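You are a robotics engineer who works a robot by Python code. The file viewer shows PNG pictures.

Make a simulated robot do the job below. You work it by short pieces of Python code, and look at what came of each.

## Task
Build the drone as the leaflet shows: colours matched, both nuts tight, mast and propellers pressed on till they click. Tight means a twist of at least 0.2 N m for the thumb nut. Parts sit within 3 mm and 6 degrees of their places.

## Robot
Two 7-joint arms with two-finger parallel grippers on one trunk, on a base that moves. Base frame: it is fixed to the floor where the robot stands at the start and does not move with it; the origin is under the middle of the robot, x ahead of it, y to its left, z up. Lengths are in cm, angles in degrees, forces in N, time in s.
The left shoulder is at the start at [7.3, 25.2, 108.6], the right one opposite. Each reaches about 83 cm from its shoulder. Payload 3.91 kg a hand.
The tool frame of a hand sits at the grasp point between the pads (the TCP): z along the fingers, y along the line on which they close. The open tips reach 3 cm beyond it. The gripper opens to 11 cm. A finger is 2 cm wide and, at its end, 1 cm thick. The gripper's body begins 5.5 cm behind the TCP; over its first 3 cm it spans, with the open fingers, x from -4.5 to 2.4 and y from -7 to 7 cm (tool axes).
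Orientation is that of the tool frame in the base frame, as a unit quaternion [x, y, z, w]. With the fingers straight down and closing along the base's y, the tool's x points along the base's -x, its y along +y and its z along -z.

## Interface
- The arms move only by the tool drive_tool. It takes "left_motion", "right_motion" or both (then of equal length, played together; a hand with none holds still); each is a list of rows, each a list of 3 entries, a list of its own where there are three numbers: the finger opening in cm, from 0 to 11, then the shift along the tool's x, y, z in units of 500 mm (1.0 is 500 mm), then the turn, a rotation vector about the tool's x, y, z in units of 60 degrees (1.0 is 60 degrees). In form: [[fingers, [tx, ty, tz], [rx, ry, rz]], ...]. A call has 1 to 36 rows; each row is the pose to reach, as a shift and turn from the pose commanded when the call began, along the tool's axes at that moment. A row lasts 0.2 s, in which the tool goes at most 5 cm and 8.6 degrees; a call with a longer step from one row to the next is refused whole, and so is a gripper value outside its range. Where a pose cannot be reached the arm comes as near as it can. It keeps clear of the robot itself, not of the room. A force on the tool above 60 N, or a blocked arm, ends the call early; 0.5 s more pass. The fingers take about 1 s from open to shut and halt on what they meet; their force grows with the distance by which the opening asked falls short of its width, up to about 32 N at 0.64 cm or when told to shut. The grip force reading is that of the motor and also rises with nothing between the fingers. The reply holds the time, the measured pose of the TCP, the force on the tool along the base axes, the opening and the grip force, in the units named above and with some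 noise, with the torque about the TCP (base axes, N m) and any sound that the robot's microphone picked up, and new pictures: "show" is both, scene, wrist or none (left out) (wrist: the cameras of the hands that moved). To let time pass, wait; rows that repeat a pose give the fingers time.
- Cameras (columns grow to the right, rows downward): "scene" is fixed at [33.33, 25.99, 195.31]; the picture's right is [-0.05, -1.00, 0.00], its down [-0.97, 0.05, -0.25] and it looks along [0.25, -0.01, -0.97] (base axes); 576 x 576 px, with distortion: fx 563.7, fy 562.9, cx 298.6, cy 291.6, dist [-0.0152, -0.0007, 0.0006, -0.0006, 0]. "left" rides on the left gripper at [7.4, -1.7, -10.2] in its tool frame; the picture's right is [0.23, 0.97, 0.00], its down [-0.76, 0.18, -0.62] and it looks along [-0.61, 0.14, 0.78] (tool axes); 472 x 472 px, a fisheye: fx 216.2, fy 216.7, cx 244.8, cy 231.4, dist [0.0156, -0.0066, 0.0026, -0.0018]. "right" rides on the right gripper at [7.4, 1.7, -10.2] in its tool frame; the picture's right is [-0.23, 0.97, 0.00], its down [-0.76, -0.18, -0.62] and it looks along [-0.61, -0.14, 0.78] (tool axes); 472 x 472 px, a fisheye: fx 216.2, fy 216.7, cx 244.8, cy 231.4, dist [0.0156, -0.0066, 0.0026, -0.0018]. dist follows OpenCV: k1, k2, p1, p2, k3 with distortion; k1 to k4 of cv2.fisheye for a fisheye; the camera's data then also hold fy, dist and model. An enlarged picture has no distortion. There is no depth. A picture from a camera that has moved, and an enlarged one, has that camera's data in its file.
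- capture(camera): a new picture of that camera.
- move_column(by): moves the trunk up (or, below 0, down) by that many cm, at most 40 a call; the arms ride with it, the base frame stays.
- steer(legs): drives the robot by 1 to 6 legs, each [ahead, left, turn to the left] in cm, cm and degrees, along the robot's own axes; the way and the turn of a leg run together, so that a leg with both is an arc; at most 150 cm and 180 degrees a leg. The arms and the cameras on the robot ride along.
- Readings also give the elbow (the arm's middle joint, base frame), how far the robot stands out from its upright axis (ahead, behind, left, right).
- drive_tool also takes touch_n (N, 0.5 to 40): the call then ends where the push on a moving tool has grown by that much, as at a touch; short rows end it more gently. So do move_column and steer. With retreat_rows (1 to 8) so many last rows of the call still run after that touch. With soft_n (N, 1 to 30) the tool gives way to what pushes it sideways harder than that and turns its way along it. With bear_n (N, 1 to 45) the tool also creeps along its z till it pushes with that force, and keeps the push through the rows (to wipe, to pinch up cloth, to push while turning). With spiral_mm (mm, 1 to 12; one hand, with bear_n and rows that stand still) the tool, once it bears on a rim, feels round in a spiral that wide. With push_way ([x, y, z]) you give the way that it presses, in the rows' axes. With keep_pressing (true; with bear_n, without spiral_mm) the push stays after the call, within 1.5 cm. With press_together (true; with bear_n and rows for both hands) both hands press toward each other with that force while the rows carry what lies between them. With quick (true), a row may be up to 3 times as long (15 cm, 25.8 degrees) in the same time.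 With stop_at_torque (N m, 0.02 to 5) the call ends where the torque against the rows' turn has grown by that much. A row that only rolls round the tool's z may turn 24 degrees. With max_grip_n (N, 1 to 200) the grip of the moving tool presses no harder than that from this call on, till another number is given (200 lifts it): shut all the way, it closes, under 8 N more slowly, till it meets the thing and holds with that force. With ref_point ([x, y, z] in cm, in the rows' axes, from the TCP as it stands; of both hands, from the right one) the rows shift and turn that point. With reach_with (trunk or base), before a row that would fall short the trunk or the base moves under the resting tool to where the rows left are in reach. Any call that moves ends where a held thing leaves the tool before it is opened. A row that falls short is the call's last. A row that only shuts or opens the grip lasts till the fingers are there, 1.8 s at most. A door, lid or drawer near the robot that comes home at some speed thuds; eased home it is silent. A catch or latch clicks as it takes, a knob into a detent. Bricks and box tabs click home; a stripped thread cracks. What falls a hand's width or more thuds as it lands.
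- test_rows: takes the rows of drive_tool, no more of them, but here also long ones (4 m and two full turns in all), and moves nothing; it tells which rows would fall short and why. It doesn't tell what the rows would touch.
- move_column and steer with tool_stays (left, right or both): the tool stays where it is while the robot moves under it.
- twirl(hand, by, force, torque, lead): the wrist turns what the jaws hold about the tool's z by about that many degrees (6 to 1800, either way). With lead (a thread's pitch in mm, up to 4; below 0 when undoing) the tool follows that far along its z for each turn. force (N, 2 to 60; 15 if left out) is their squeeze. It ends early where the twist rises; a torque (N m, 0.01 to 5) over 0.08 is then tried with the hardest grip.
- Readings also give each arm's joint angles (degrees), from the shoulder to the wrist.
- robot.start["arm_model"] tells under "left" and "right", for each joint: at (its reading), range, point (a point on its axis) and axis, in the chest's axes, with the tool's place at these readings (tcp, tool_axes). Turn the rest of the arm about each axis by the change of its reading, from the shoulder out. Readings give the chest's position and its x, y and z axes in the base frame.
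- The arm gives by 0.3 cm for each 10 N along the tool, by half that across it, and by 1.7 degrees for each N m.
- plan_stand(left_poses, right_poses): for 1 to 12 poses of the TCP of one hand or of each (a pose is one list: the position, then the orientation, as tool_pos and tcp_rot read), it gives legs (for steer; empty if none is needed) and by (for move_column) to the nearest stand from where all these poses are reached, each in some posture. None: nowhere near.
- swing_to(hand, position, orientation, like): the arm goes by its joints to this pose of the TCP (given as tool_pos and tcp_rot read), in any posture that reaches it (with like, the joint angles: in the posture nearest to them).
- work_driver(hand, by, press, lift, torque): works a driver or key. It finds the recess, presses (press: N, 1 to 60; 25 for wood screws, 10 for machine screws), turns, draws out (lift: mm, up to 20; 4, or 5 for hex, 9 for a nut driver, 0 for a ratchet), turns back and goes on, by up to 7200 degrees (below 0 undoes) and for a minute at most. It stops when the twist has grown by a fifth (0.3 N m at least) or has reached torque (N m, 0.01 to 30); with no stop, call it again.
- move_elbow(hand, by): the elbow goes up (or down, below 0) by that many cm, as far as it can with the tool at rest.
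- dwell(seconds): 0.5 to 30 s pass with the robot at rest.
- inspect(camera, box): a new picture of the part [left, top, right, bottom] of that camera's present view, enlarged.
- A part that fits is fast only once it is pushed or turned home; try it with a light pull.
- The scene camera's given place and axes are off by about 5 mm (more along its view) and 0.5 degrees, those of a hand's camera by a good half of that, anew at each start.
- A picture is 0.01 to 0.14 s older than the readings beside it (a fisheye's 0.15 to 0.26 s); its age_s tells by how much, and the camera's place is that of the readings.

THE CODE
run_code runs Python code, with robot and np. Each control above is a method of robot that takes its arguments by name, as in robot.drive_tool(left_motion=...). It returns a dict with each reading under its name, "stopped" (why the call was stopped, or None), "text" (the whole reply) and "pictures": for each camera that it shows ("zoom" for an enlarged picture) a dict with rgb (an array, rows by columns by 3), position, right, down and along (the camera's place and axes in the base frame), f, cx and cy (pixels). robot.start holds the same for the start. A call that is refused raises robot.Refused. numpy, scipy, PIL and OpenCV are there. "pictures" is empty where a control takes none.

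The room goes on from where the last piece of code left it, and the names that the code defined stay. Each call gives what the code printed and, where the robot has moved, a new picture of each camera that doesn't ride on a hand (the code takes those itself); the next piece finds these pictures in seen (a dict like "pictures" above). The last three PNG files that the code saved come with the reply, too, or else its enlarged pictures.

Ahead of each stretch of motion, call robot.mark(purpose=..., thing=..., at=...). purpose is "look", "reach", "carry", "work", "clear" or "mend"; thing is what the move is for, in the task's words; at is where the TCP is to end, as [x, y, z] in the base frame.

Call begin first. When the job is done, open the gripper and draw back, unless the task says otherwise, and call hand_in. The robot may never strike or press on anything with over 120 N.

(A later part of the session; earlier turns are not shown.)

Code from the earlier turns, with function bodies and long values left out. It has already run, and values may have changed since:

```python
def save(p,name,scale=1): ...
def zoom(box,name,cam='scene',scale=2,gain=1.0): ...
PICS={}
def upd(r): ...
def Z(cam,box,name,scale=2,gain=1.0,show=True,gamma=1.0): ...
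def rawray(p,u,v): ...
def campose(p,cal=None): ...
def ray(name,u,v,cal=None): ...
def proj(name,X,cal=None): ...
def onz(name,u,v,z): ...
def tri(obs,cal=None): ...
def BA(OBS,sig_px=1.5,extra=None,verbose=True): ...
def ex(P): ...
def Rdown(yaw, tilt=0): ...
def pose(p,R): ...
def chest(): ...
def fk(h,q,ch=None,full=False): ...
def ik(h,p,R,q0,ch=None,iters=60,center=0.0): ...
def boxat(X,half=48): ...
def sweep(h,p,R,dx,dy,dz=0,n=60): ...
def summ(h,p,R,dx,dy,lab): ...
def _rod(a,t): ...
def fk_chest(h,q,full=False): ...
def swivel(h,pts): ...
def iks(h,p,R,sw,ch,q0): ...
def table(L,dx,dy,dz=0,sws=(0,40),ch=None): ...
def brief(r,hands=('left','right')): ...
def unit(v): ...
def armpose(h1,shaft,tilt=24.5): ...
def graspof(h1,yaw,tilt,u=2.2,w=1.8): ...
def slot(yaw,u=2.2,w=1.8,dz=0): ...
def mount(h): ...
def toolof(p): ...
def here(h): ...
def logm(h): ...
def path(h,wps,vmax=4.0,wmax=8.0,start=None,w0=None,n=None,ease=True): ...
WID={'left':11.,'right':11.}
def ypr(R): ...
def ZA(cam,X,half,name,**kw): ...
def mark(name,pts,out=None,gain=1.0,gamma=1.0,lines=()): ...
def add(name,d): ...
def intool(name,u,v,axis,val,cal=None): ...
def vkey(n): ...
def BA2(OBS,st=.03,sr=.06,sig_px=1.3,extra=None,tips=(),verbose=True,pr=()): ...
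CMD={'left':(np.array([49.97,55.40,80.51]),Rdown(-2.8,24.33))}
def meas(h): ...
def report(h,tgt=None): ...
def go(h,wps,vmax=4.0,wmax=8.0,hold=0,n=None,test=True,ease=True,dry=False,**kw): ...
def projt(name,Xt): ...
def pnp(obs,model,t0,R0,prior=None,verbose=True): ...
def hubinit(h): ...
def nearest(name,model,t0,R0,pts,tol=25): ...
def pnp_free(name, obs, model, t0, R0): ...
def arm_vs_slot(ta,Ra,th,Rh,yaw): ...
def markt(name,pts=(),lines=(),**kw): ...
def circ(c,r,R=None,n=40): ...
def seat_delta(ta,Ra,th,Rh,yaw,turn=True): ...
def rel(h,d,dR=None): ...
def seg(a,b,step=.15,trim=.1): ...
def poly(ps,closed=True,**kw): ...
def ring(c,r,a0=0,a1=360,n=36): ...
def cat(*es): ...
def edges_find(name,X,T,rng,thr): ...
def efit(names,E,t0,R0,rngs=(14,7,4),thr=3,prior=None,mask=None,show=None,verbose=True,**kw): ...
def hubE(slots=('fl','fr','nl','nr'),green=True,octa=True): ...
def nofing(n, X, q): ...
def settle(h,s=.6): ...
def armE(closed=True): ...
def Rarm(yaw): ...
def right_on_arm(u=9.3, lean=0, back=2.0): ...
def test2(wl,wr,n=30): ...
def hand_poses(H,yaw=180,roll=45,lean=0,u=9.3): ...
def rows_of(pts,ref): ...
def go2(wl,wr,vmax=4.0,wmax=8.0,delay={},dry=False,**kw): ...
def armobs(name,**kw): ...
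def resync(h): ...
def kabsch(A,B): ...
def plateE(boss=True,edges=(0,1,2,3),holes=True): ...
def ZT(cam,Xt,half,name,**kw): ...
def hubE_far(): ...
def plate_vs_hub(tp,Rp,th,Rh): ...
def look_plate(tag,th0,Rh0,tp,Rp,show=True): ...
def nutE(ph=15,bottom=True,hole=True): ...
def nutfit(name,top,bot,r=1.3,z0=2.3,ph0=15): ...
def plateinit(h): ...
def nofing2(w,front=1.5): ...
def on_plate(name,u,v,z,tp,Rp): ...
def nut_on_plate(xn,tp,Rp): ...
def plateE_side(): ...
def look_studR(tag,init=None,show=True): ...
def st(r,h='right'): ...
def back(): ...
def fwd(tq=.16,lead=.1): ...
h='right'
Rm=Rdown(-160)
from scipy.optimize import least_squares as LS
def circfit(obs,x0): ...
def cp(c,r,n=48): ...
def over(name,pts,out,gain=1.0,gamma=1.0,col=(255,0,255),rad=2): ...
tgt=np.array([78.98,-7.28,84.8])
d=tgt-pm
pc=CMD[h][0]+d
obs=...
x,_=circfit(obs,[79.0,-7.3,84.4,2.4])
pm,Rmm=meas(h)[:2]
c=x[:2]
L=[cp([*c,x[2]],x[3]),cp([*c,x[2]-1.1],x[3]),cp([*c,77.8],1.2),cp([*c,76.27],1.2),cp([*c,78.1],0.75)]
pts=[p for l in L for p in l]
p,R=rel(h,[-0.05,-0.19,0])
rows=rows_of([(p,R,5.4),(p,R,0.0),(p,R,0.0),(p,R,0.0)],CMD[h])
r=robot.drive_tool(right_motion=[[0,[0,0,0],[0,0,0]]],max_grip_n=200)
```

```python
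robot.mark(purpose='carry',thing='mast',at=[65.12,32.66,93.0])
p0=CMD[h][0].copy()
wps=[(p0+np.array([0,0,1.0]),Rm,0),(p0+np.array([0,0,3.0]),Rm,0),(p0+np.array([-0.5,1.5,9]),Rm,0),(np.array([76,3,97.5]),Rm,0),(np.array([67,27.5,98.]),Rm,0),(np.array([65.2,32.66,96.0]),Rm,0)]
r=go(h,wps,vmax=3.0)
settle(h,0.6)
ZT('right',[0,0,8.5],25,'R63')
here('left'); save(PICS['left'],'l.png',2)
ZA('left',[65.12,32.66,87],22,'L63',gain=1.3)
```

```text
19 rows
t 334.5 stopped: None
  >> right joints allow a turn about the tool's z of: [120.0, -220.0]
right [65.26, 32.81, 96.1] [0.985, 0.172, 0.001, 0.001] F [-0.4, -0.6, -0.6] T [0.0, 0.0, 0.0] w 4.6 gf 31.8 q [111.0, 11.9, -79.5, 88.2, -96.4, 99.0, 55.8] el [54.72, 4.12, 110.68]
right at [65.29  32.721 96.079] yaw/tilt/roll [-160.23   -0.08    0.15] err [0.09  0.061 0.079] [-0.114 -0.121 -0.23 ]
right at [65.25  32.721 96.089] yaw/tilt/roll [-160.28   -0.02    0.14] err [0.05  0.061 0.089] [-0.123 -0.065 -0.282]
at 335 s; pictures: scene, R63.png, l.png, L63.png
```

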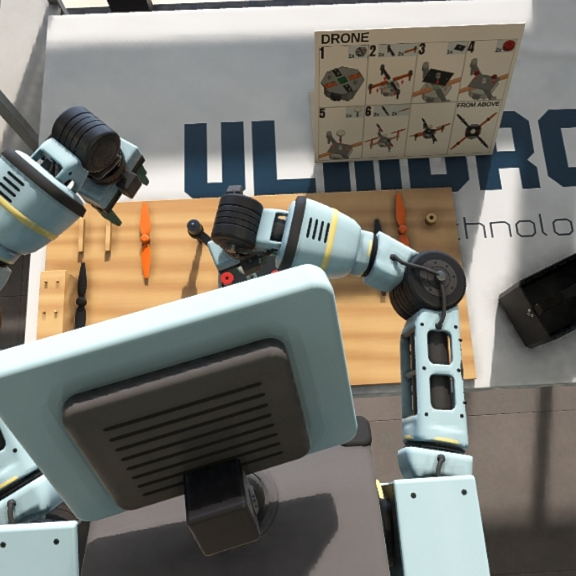

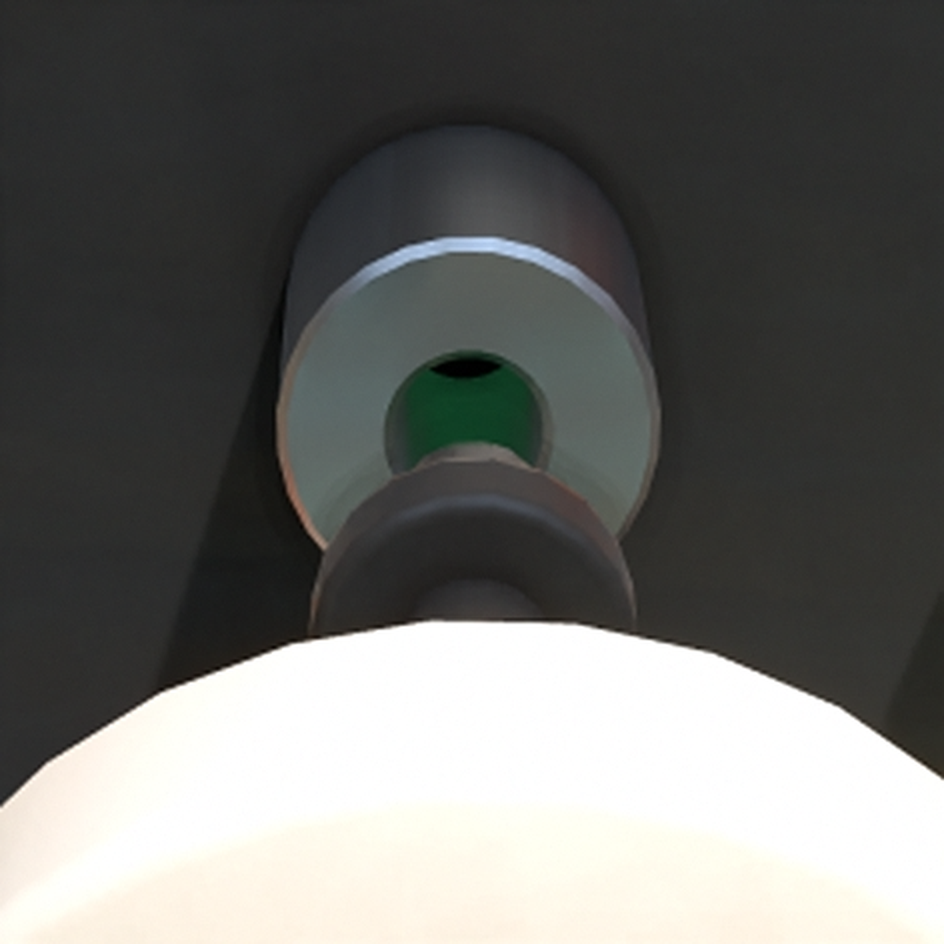

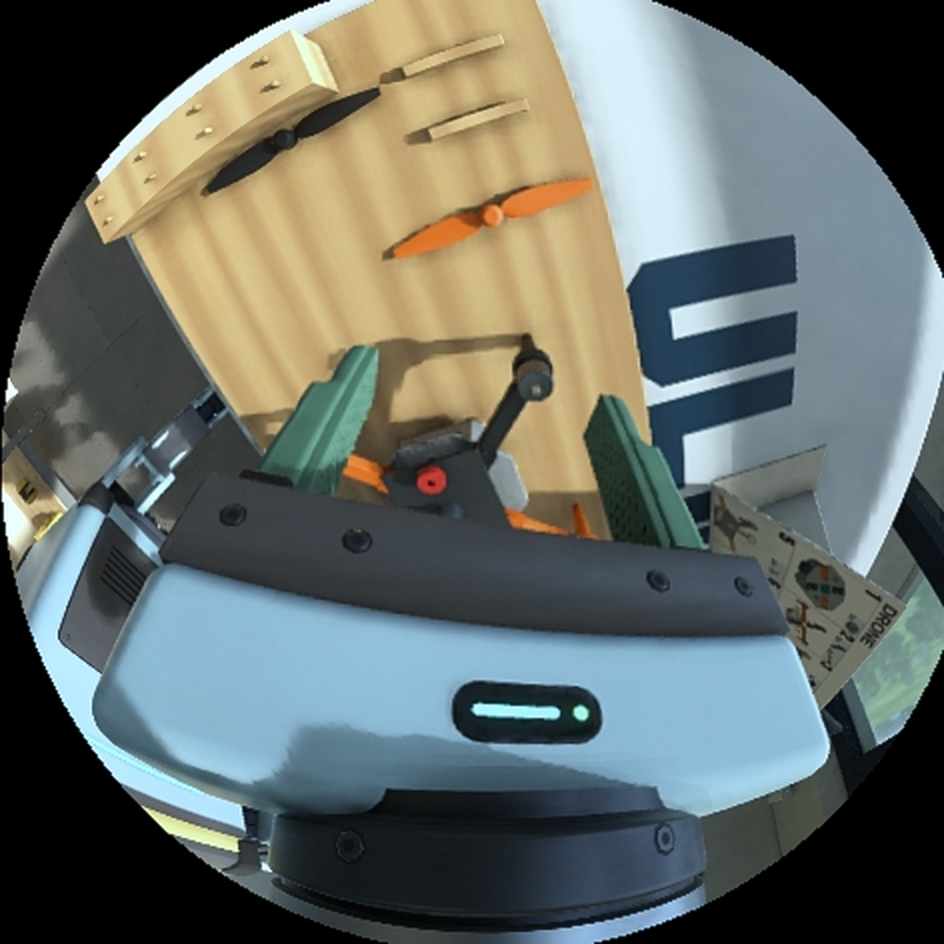

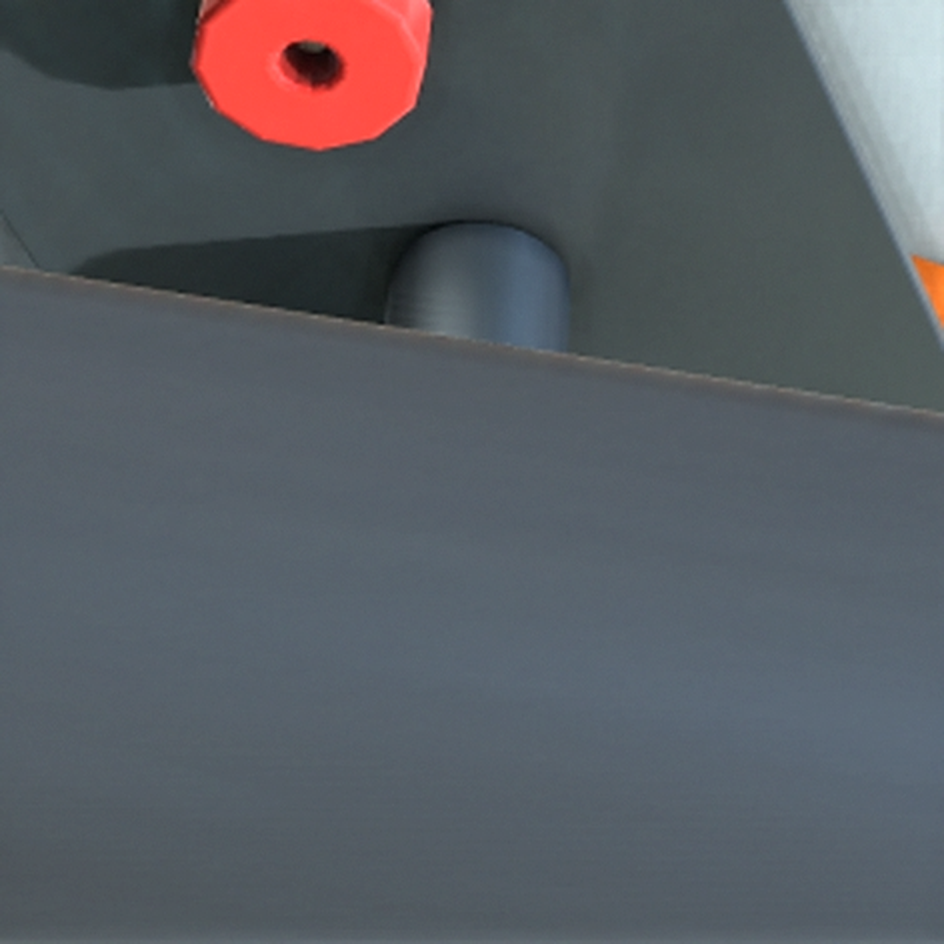

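```python
def it(n,u,v,z): return np.array(intool(n,u,v,2,z))
def circfit_t(obs,z,x0,r=None):
    def f(x):
        rr=x[2] if r is None else r
        return [np.linalg.norm(it(n,u,v,z)[:2]-x[:2])-rr for n,u,v in obs]+([x[2]-r] if r is not None else [])
    s=LS(f,x0); return s.x.round(3),np.round(s.fun,3)
for zt in [6.7,6.9,7.1]:
    print(zt,'holder top',circfit_t([('R62',468,163),('R62',365,255),('R62',571,255)],zt,[0,0,1.2]))
print('holder base near edge',it('R62',468,113,8.46))
for zt in [6.7,6.9,7.1]:
    print(zt,'collar bottom R62 near',it('R62',464,204,zt).round(2),'R63 near',it('R63',476,459,zt).round(2))
for zt in [6.4,6.6]:
    print(zt,'collar top R63',circfit_t([('R63',476,497),('R63',311,622),('R63',637,618)],zt,[0,0,.75]))
for zt in [9.9,10.09,10.3]:
    print(zt,'boss',circfit_t([('R63',468,237),('R63',276,425),('R63',661,420),('R63',325,548),('R63',615,545)],zt,[0,0,1.1]),circfit_t([('R63',468,349),('R63',384,428),('R63',553,425)],zt,[0,0,.4])[0])
print('boss base near',it('R63',465,124,96.089-83.85))
for zt in [8.0,8.2,8.4]: print('pin near',zt,it('R63',478,442,zt).round(2))
```

```text
6.7 holder top (array([0.104, 0.106, 1.181]), array([0., 0., 0.]))
6.9 holder top (array([0.02 , 0.09 , 1.195]), array([-0.,  0.,  0.]))
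7.1 holder top (array([-0.065,  0.075,  1.21 ]), array([0., 0., 0.]))
holder base near edge [1.221 0.378 8.46 ]
6.7 collar bottom R62 near [0.82 0.22 6.7 ] R63 near [0.83 0.22 6.7 ]
6.9 collar bottom R62 near [0.74 0.2  6.9 ] R63 near [0.75 0.21 6.9 ]
7.1 collar bottom R62 near [0.67 0.19 7.1 ] R63 near [0.68 0.19 7.1 ]
6.4 collar top R63 (array([-0.03 ,  0.018,  0.814]), array([-0.,  0.,  0.]))
6.6 collar top R63 (array([-0.118,  0.001,  0.824]), array([0., 0., 0.]))
9.9 boss (array([-0.213, -0.007,  1.086]), array([-0.006,  0.01 ,  0.004, -0.008, -0.   ])) [-0.228 -0.013  0.481]
10.09 boss (array([-0.283, -0.021,  1.096]), array([-0.006,  0.01 ,  0.004, -0.008, -0.   ])) [-0.298 -0.026  0.486]
10.3 boss (array([-0.361, -0.035,  1.108]), array([-0.006,  0.01 ,  0.004, -0.008, -0.   ])) [-0.376 -0.041  0.491]
boss base near [ 0.76   0.21  12.239]
pin near 8.0 [0.42 0.16 8.  ]
pin near 8.2 [0.35 0.14 8.2 ]
pin near 8.4 [0.27 0.13 8.4 ]
at 335 s; pictures: none, as the robot has not moved
```

```python
p,R=rel(h,[-0.26,-0.06,1.55])
r=go(h,[(p,R,0)],vmax=0.9)
settle(h,0.6)
ZT('right',[0,0,8.0],20,'R64')
zb=meas(h)[0][2]-86.0; print('boss z',zb)
```

```text
4 rows
t 336.1 stopped: None
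  >> right joints allow a turn about the tool's z of: [120.0, -220.0]
right [64.86, 32.56, 94.53] [0.985, 0.171, 0.001, 0.001] F [-0.7, -0.3, -0.5] T [-0.01, -0.02, -0.01] w 4.6 gf 32.3 q [109.5, 12.5, -80.5, 89.4, -97.7, 97.8, 56.3] el [54.76, 3.83, 109.77]
right at [64.876 32.617 94.474] yaw/tilt/roll [-160.25   -0.12    0.13] err [-0.059 -0.01   0.024] [-0.079 -0.152 -0.247]
right at [64.886 32.625 94.499] yaw/tilt/roll [-160.26   -0.18    0.07] err [-0.049 -0.003  0.049] [-0.005 -0.198 -0.258]
boss z 8.499162079798054
at 337 s; pictures: scene, R64.png
```

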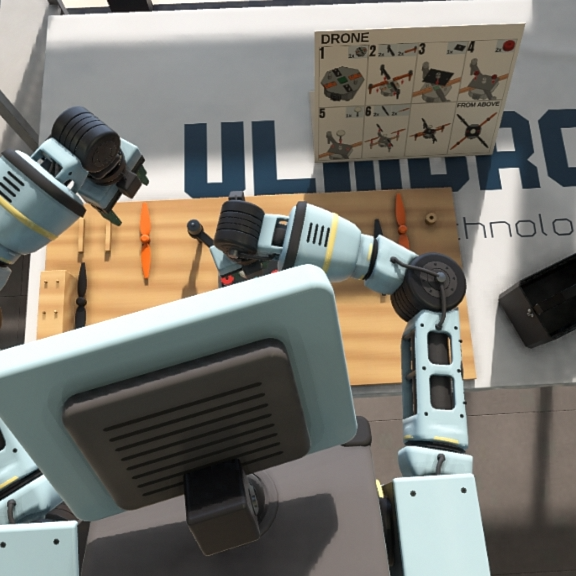

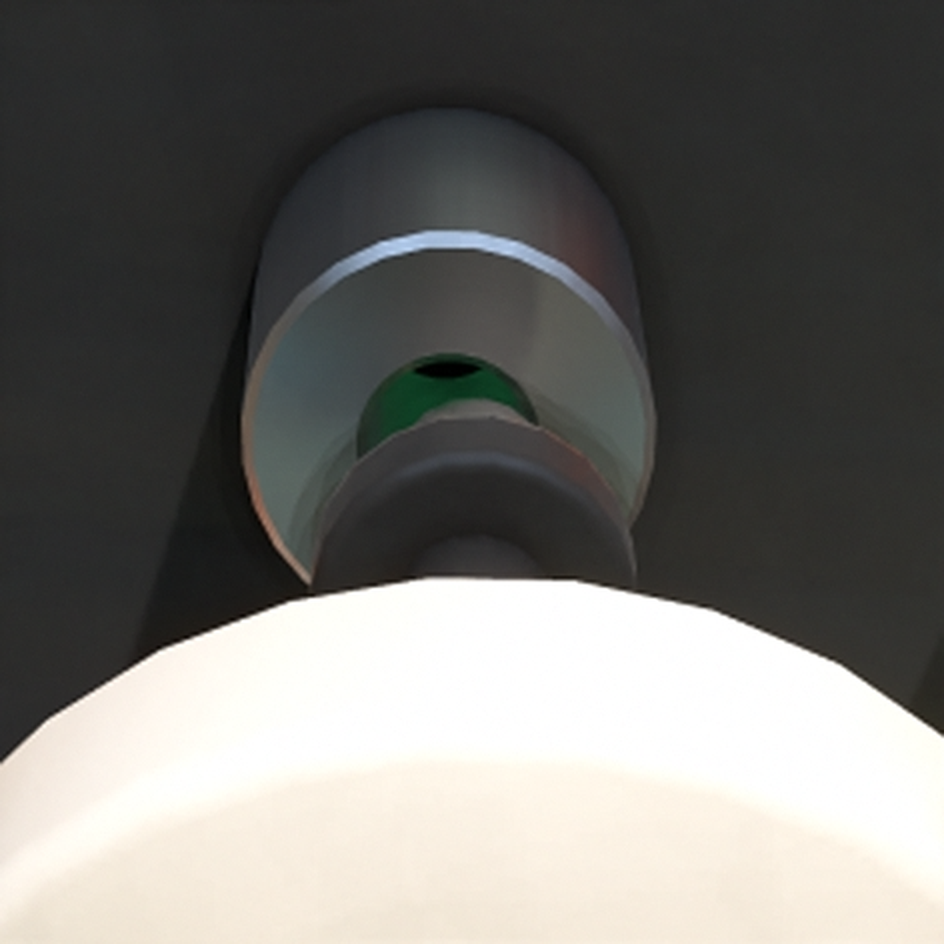

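```python
for zt in [8.4,8.5,8.6]:
    print(zt,'boss',circfit_t([('R64',448,229),('R64',241,435),('R64',657,430),('R64',308,582),('R64',632,528)],zt,[0,0,1.1]))
print('pin near',it('R64',478,399,8.1).round(2))
```

```text
8.4 boss (array([ 0.093, -0.065,  1.101]), array([-0.   ,  0.001, -0.   , -0.001,  0.001]))
8.5 boss (array([ 0.055, -0.073,  1.107]), array([-0.   ,  0.001, -0.   , -0.001,  0.001]))
8.6 boss (array([ 0.017, -0.081,  1.113]), array([-0.   ,  0.001, -0.   , -0.001,  0.001]))
pin near [0.38 0.15 8.1 ]
at 337 s; pictures: none, as the robot has not moved
```

```python
w=[(*rel(h,[0.04,-0.10,0.15]),0),(*rel(h,[0.04,-0.10,1.9]),0)]
r=go(h,w,vmax=0.25,ease=False,touch_n=4)
settle(h,0.5)
ZT('right',[0,0,7.5],20,'R65')
```

```text
8 rows
t 339.0 stopped: stopped in row 8 (right hand): the force on the tool changed by as much as was asked; the commanded pose now lies on the row's line, as far along as the tool got
  >> right joints allow a turn about the tool's z of: [120.0, -220.0]
  >> heard: snap
  >> stopped in row 8 (right hand): the force on the tool changed by as much as was asked; the commanded pose now lies on the row's line, as far along as the tool got
right [65.01, 32.76, 92.83] [0.985, 0.172, 0.001, -0.003] F [-0.4, -2.4, -0.4] T [0.25, 0.06, 0.01] w 4.6 gf 31.7 q [108.1, 12.6, -81.2, 89.2, -98.8, 96.3, 55.9] el [54.55, 3.86, 108.91]
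right at [64.985 32.702 92.904] yaw/tilt/roll [-160.22   -0.17   -0.31] err [ 0.046 -0.033  0.354] [ 0.351 -0.052 -0.216]
right at [64.984 32.706 92.905] yaw/tilt/roll [-160.22   -0.16   -0.31] err [-0.001  0.004  0.001] [-0.003  0.004  0.001]
at 339 s; pictures: scene, R65.png
```

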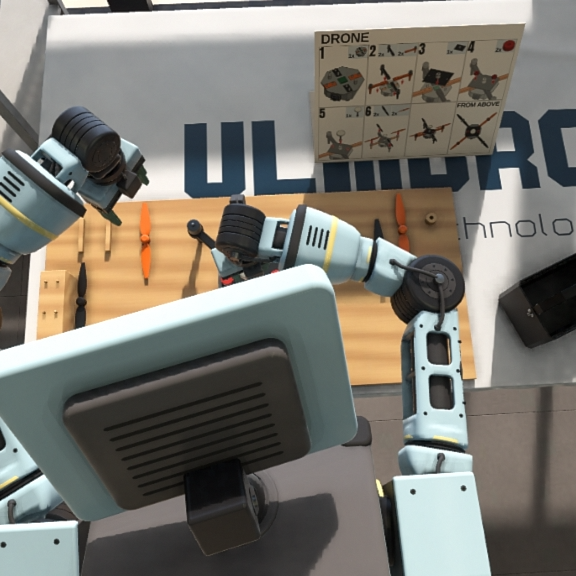

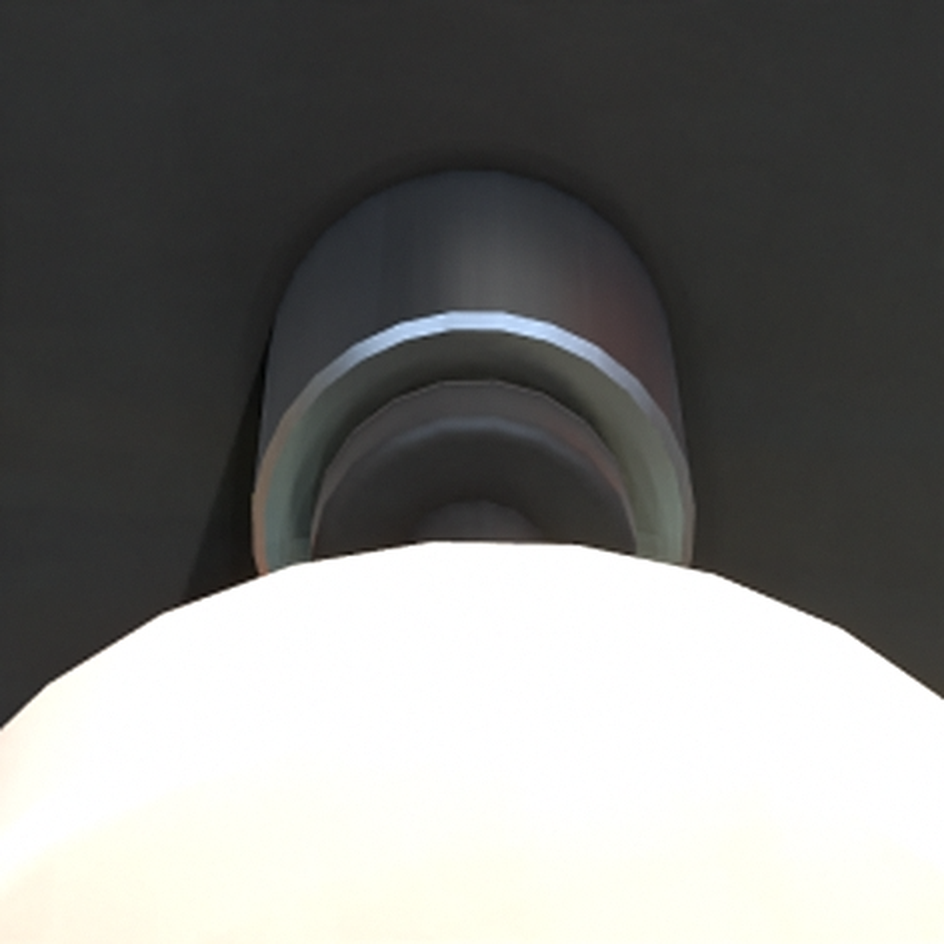

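```python
robot.mark(purpose='work',thing='mast',at=[64.98,32.7,92.8])
w=[(*rel(h,[0,0,0.35]),0)]
r=go(h,w,n=3,ease=False,hold=2)
r=go(h,[(*rel(h,[0,0,-0.55]),0)],n=5,ease=False,hold=2)
ZT('right',[0,0,7.5],20,'R66')
```

```text
5 rows
t 340.5 stopped: None
  >> left_mean force: [-0.13, 0.13, -0.18]
  >> right_mean force: [-0.79, -3.96, 6.12]
  >> right joints allow a turn about the tool's z of: [120.0, -220.0]
right [65.01, 32.77, 92.83] [0.985, 0.172, 0.001, -0.003] F [-0.7, -3.9, 6.4] T [0.22, 0.1, -0.01] w 4.6 gf 31.9 q [108.1, 12.5, -81.2, 89.0, -98.9, 96.3, 55.8] el [54.55, 3.86, 108.91]
right at [64.981 32.71  92.904] yaw/tilt/roll [-160.21   -0.17   -0.31] err [-0.004  0.006  0.35 ] [-0.006 -0.004  0.005]
7 rows
t 342.0 stopped: None
  >> left_mean force: [0.3, -0.03, 0.29]
  >> right_mean force: [1.44, -3.06, -4.5]
  >> right joints allow a turn about the tool's z of: [120.0, -220.0]
right [65.0, 32.77, 92.83] [0.985, 0.172, 0.001, -0.002] F [1.3, -3.5, -3.1] T [0.29, 0.1, 0.06] w 4.6 gf 31.6 q [108.1, 12.6, -81.2, 89.2, -98.8, 96.3, 56.0] el [54.55, 3.86, 108.91]
right at [64.975 32.713 92.904] yaw/tilt/roll [-160.21   -0.15   -0.24] err [-0.01   0.012 -0.2  ] [-0.073 -0.011  0.006]
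at 342 s; pictures: scene, R66.png
```

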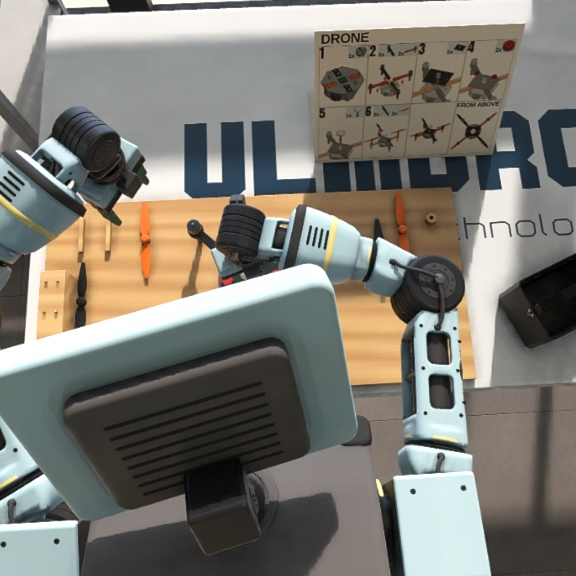

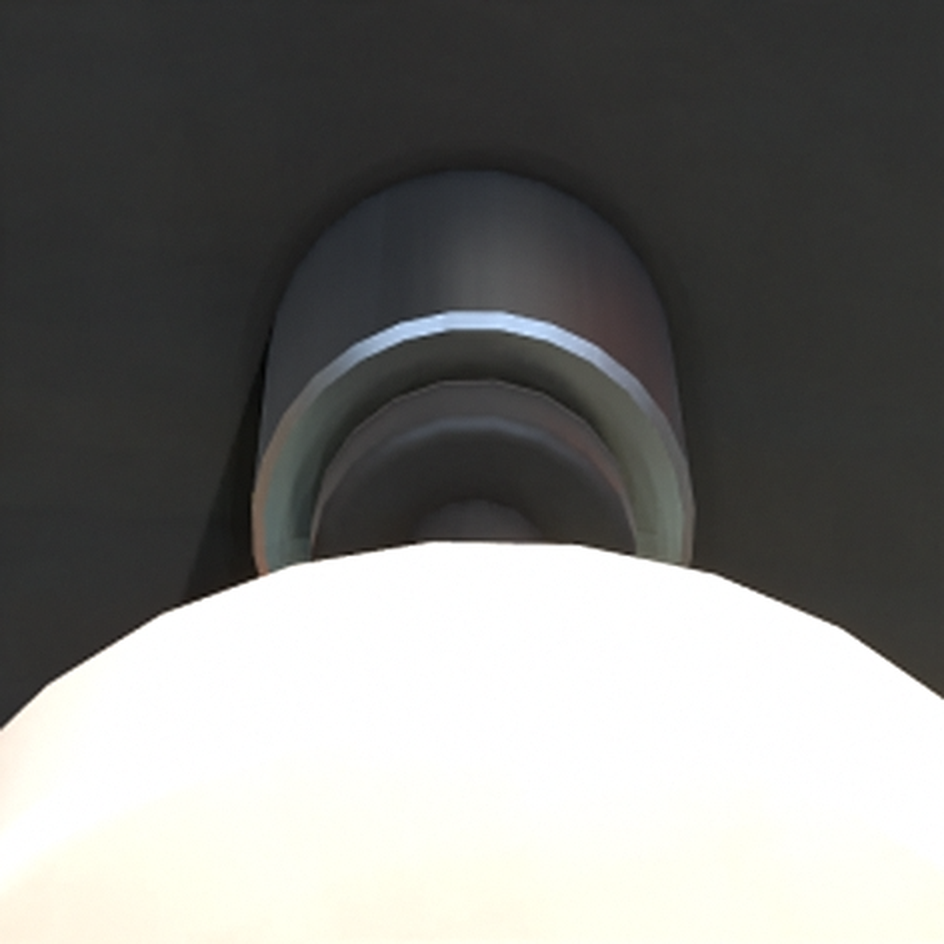

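```python
ZA('left',[64.1,70.1,77.2],30,'L67b',gain=1.3,gamma=0.7)
ZA('left',[77.3,56.4,77.2],20,'L67o',gain=1.0)
ZA('scene',[64.1,70.1,77.2],48,'S67b',gain=1.2,gamma=0.7)
```

```text
at 342 s; pictures: L67b.png, L67o.png, S67b.png
```

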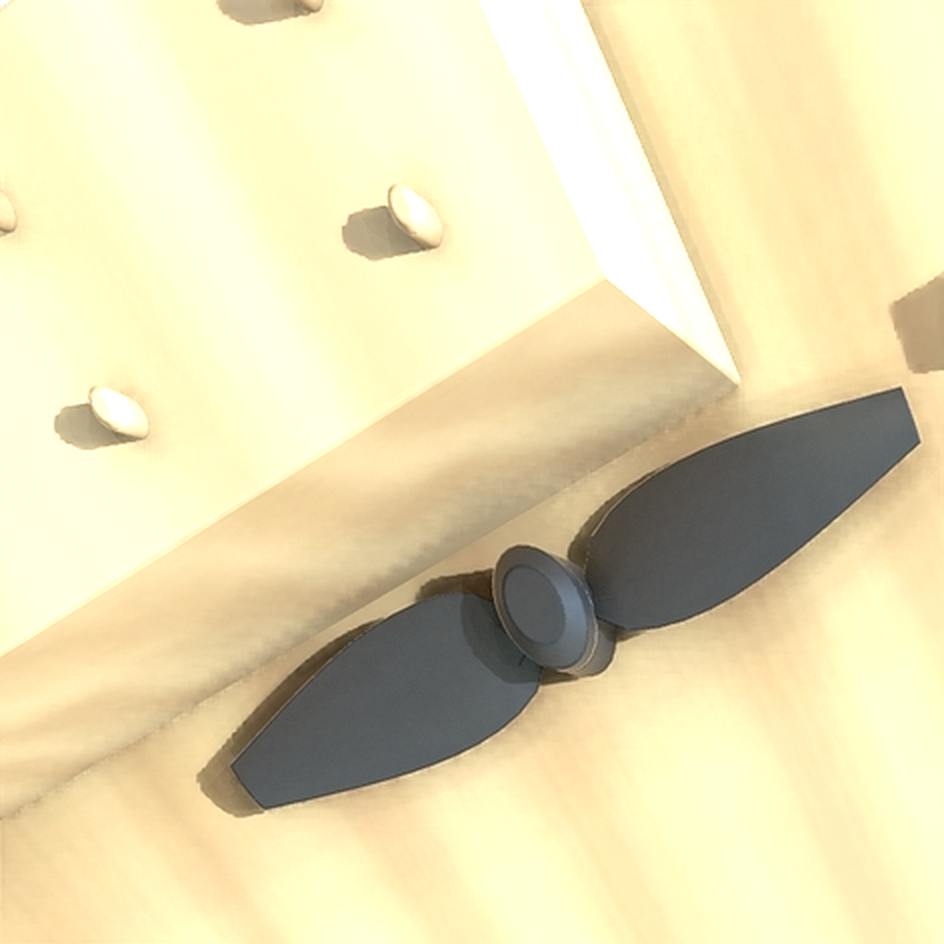

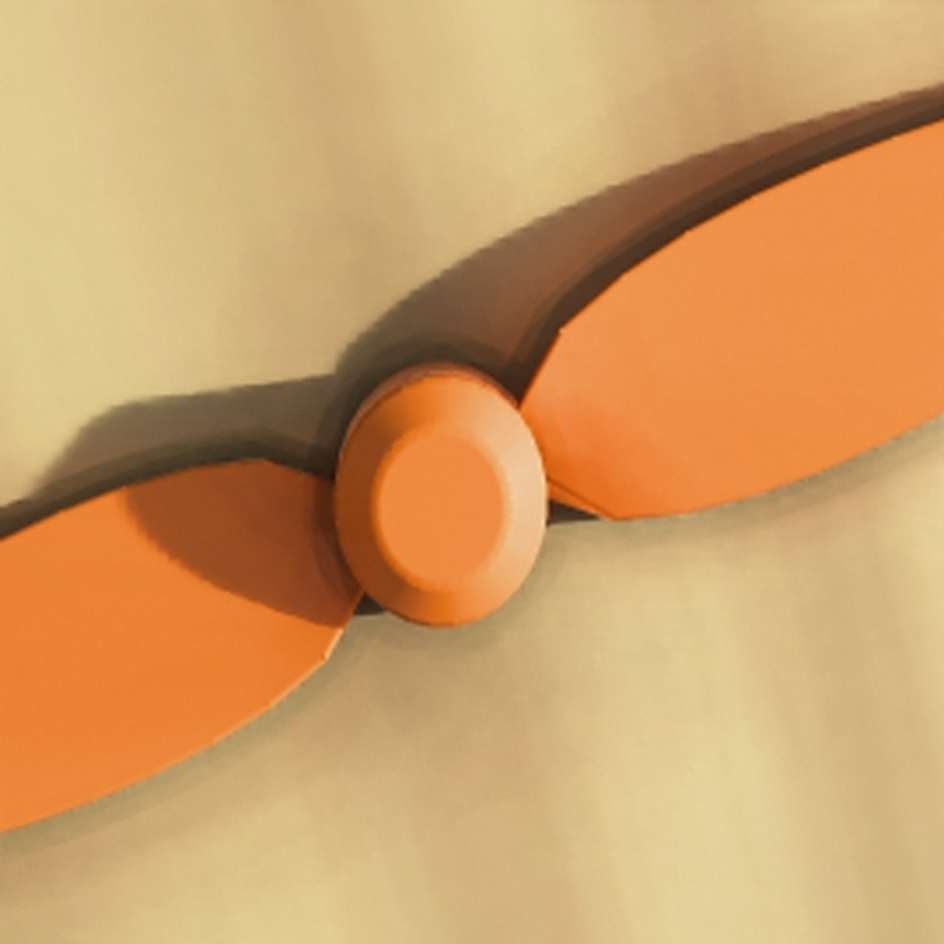

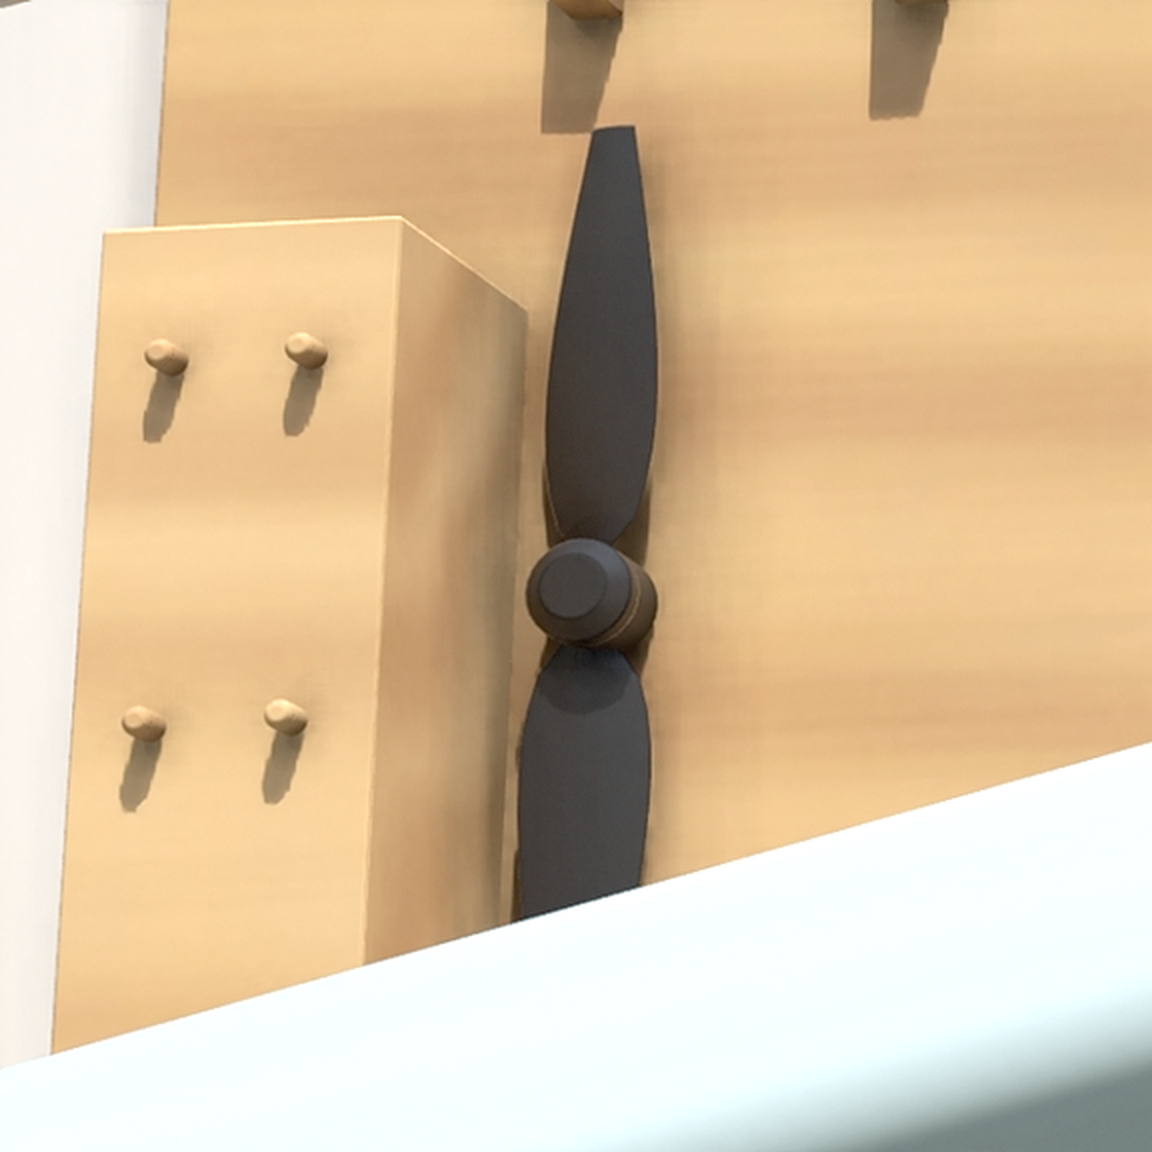

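```python
for z in [77.6,77.8,78.0]:
    print(z,'blk',onz('R60b',457,572,z).round(2),'or',onz('R60o',464,584,z).round(2),'Lblk',onz('L67b',533,602,z).round(2),onz('S67b',570,584,z).round(2),'Lor',onz('L67o',440,510,z).round(2))
print(tri([('L67b',533,602),('S67b',570,584)]))
def hubpts(c,z0=76.27,hs=(0,0.95,1.25,1.6),rs=(0.9,0.9,0.88,0.56)):
    return [p for hh,rr in zip(hs,rs) for p in cp([c[0],c[1],z0+hh],rr,40)]
c=onz('R60b',457,572,77.87)
over('R60b',hubpts(c),'o1.png',gain=1.6,gamma=0.7)
c=onz('R60o',464,584,77.87)
over('R60o',hubpts(c),'o2.png')
c=onz('S67b',570,584,77.87)
over('S67b',hubpts(c),'o3.png',gamma=0.7,rad=1)
```

```text
77.6 blk [70.57  4.93 77.6 ] or [76.58 -0.62 77.6 ] Lblk [63.55 70.01 77.6 ] [63.94 70.16 77.6 ] Lor [77.12 56.35 77.6 ]
77.8 blk [70.71  4.84 77.8 ] or [76.67 -0.66 77.8 ] Lblk [63.63 69.96 77.8 ] [63.89 70.08 77.8 ] Lor [77.13 56.37 77.8 ]
78.0 blk [70.84  4.74 78.  ] or [76.75 -0.71 78.  ] Lblk [63.71 69.91 78.  ] [63.84 70.01 78.  ] Lor [77.13 56.39 78.  ]
(array([63.786, 69.893, 78.207]), [0.04, 0.04])
at 342 s; pictures: o1.png, o2.png, o3.png
```

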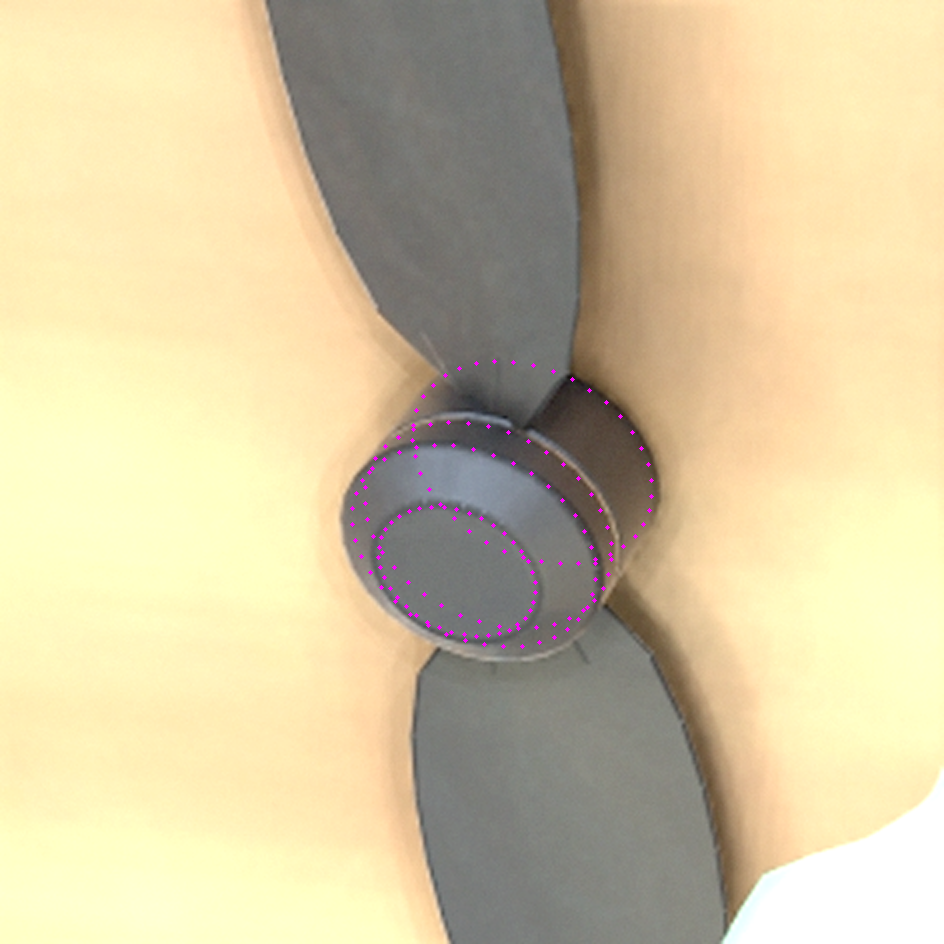

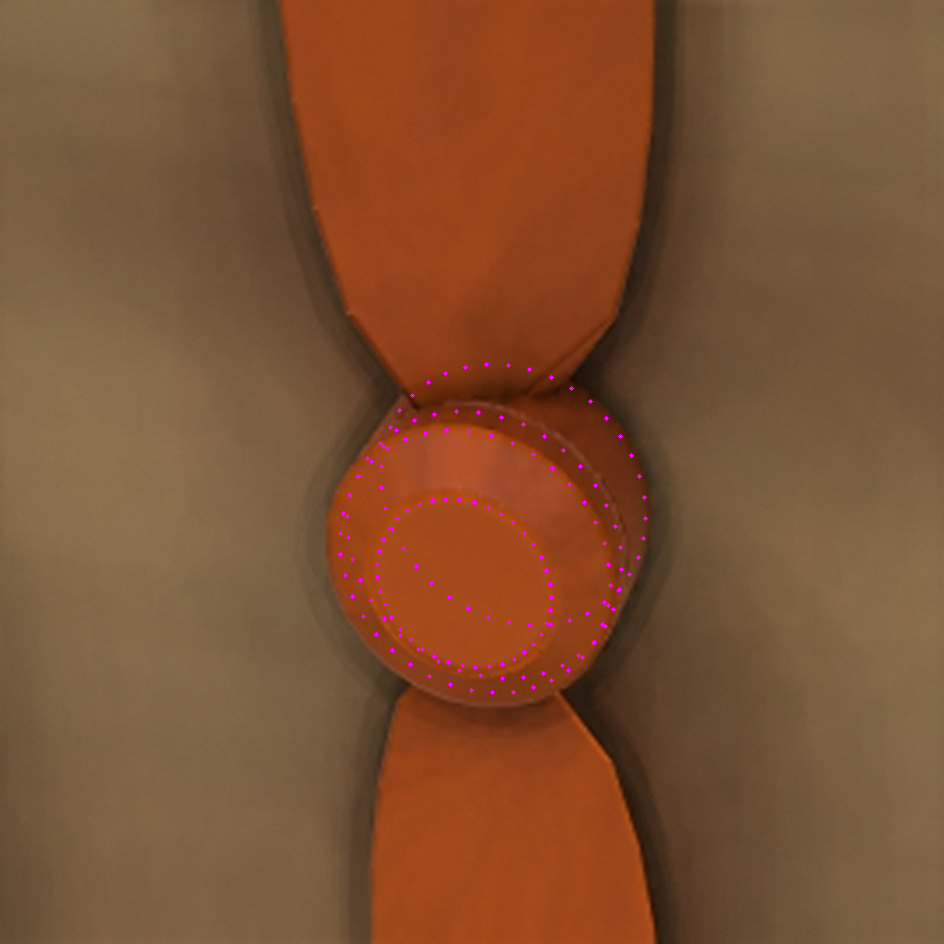

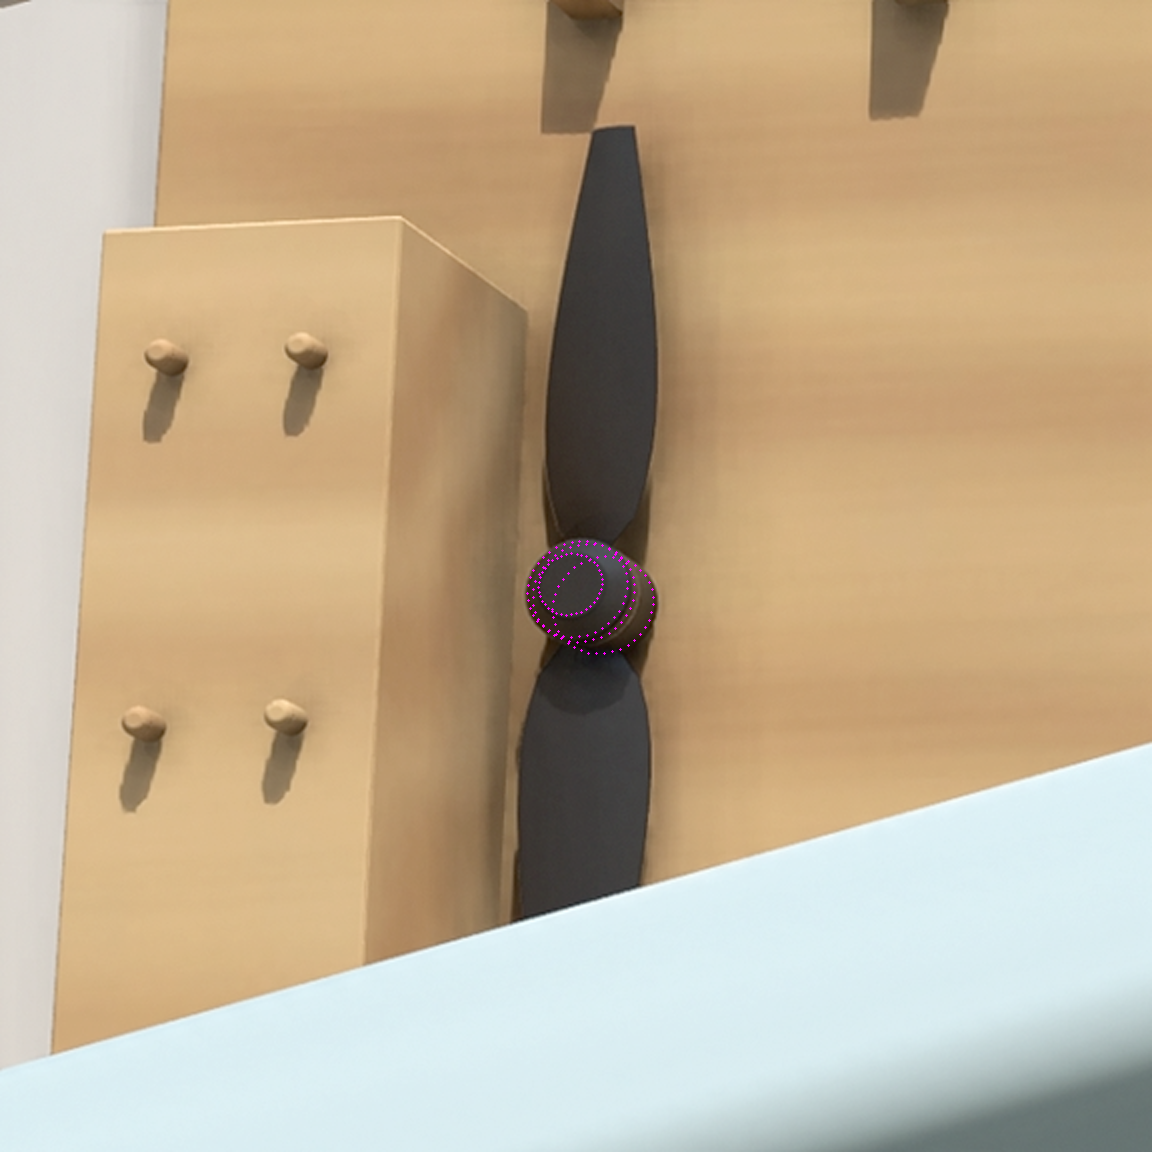

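```python
robot.mark(purpose='clear',thing='mast',at=[65.0,32.7,97.5])
r=robot.drive_tool(right_motion=[[6.0,[0,0,0],[0,0,0]]]); upd(r); brief(r,['right']); WID['right']=6.0
resync('right'); resync('left')
p0,R0=CMD['right'][:2]; pl,Rl=CMD['left'][:2]
print(p0,ypr(R0),pl,ypr(Rl))
wr=[(p0+np.array([0,0,4.6]),R0,6.0),(np.array([66,25,98.]),Rdown(-164),5.0),(np.array([70,9,94.]),Rdown(-177),3.8),(np.array([70.8,4.8,87.]),Rdown(-180),3.4),(np.array([70.8,4.8,83.5]),Rdown(-180),3.4)]
wl=[(np.array([77.0,56,94]),Rdown(-160),5.0),(np.array([77.15,56.4,87.]),Rdown(-180),3.4),(np.array([77.15,56.4,83.5]),Rdown(-180),3.4)]
go2(wl,wr,vmax=3.5,dry=True)
```

```text
t 343.4 stopped: None
  >> left_mean force: [0.11, 0.04, -0.04]
  >> right_mean force: [0.04, -0.2, -0.02]
  >> right joints allow a turn about the tool's z of: [120.0, -220.0]
right [65.0, 32.77, 92.84] [0.985, 0.172, 0.001, -0.003] F [0.8, -0.5, 0.2] T [0.01, -0.01, 0.0] w 6.01 gf 0.0 q [108.1, 12.7, -81.2, 89.2, -98.8, 96.3, 55.9] el [54.55, 3.86, 108.91]
[64.973 32.713 92.91 ] [-160.2    -0.16   -0.33] [ 75.796  53.15  103.98 ] [-121.88    0.29    0.13]
NOT MOVED: 14 every row is in reach
at 343 s; pictures: scene
```

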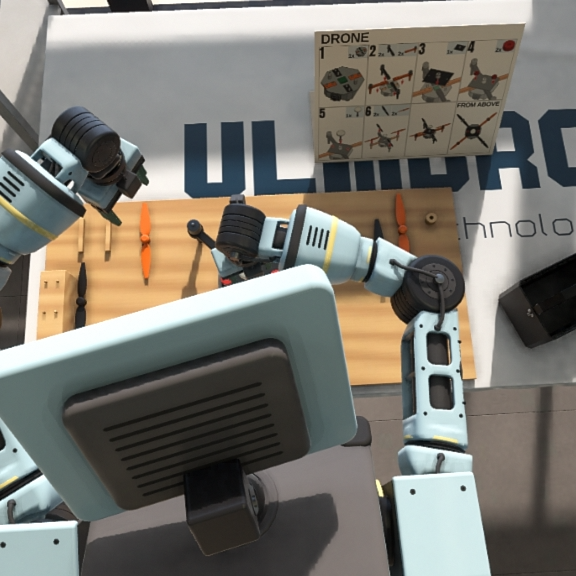

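```python
wr=[(p0+np.array([0,0,3.0]),R0,6.0),(p0+np.array([0,-0.3,6.0]),R0,6.0),(np.array([66,26,99.5]),Rdown(-164),5.2),(np.array([70,9,94.]),Rdown(-177),3.8),(np.array([70.8,4.8,87.]),Rdown(-180),3.4),(np.array([70.8,4.8,83.5]),Rdown(-180),3.4)]
robot.mark(purpose='reach',thing='black propeller (right hand) and orange propeller (left hand)',at=[70.8,4.8,79.5])
r=go2(wl,wr,vmax=3.2)
settle('right',0.6); print(meas('left')[0],ypr(meas('left')[1]))
ZT('right',[0,0,5.5],45,'R68',gain=1.2,gamma=0.8)
ZT('left',[0,0,5.5],45,'L68')
here('right'); save(PICS['right'],'r.png',2)
```

```text
16 rows
t 347.2 stopped: None
  >> left joints allow a turn about the tool's z of: [20.0, -310.0]
  >> right joints allow a turn about the tool's z of: [130.0, -210.0]
left [77.27, 56.37, 83.48] [1.0, 0.002, 0.002, -0.002] F [-0.3, -0.6, -0.6] T [0.01, -0.02, -0.01] w 3.44 gf 0.1 q [109.4, 29.2, -96.8, 66.1, 87.8, -77.7, -142.5] el [51.82, 72.33, 109.28]
right [70.99, 4.7, 83.75] [1.0, -0.002, 0.001, 0.003] F [1.4, 0.4, 0.0] T [0.01, -0.01, -0.01] w 3.41 gf 0.0 q [100.5, 45.5, -83.6, 87.4, -101.7, 84.2, 42.5] el [46.24, -13.41, 106.71]
left at [77.218 56.385 83.569] yaw/tilt/roll [-179.79   -0.2    -0.25] err [ 0.068 -0.015  0.069] [ 0.255 -0.203  0.208]
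right at [70.983  4.614 83.825] yaw/tilt/roll [179.77  -0.17   0.36] err [ 0.183 -0.186  0.325] [-0.359 -0.168 -0.228]
right at [70.994  4.628 83.834] yaw/tilt/roll [179.79  -0.18   0.36] err [ 0.194 -0.172  0.334] [-0.359 -0.178 -0.215]
[77.208 56.404 83.54 ] [-179.78   -0.2    -0.25]
at 348 s; pictures: scene, R68.png, L68.png, r.png
```

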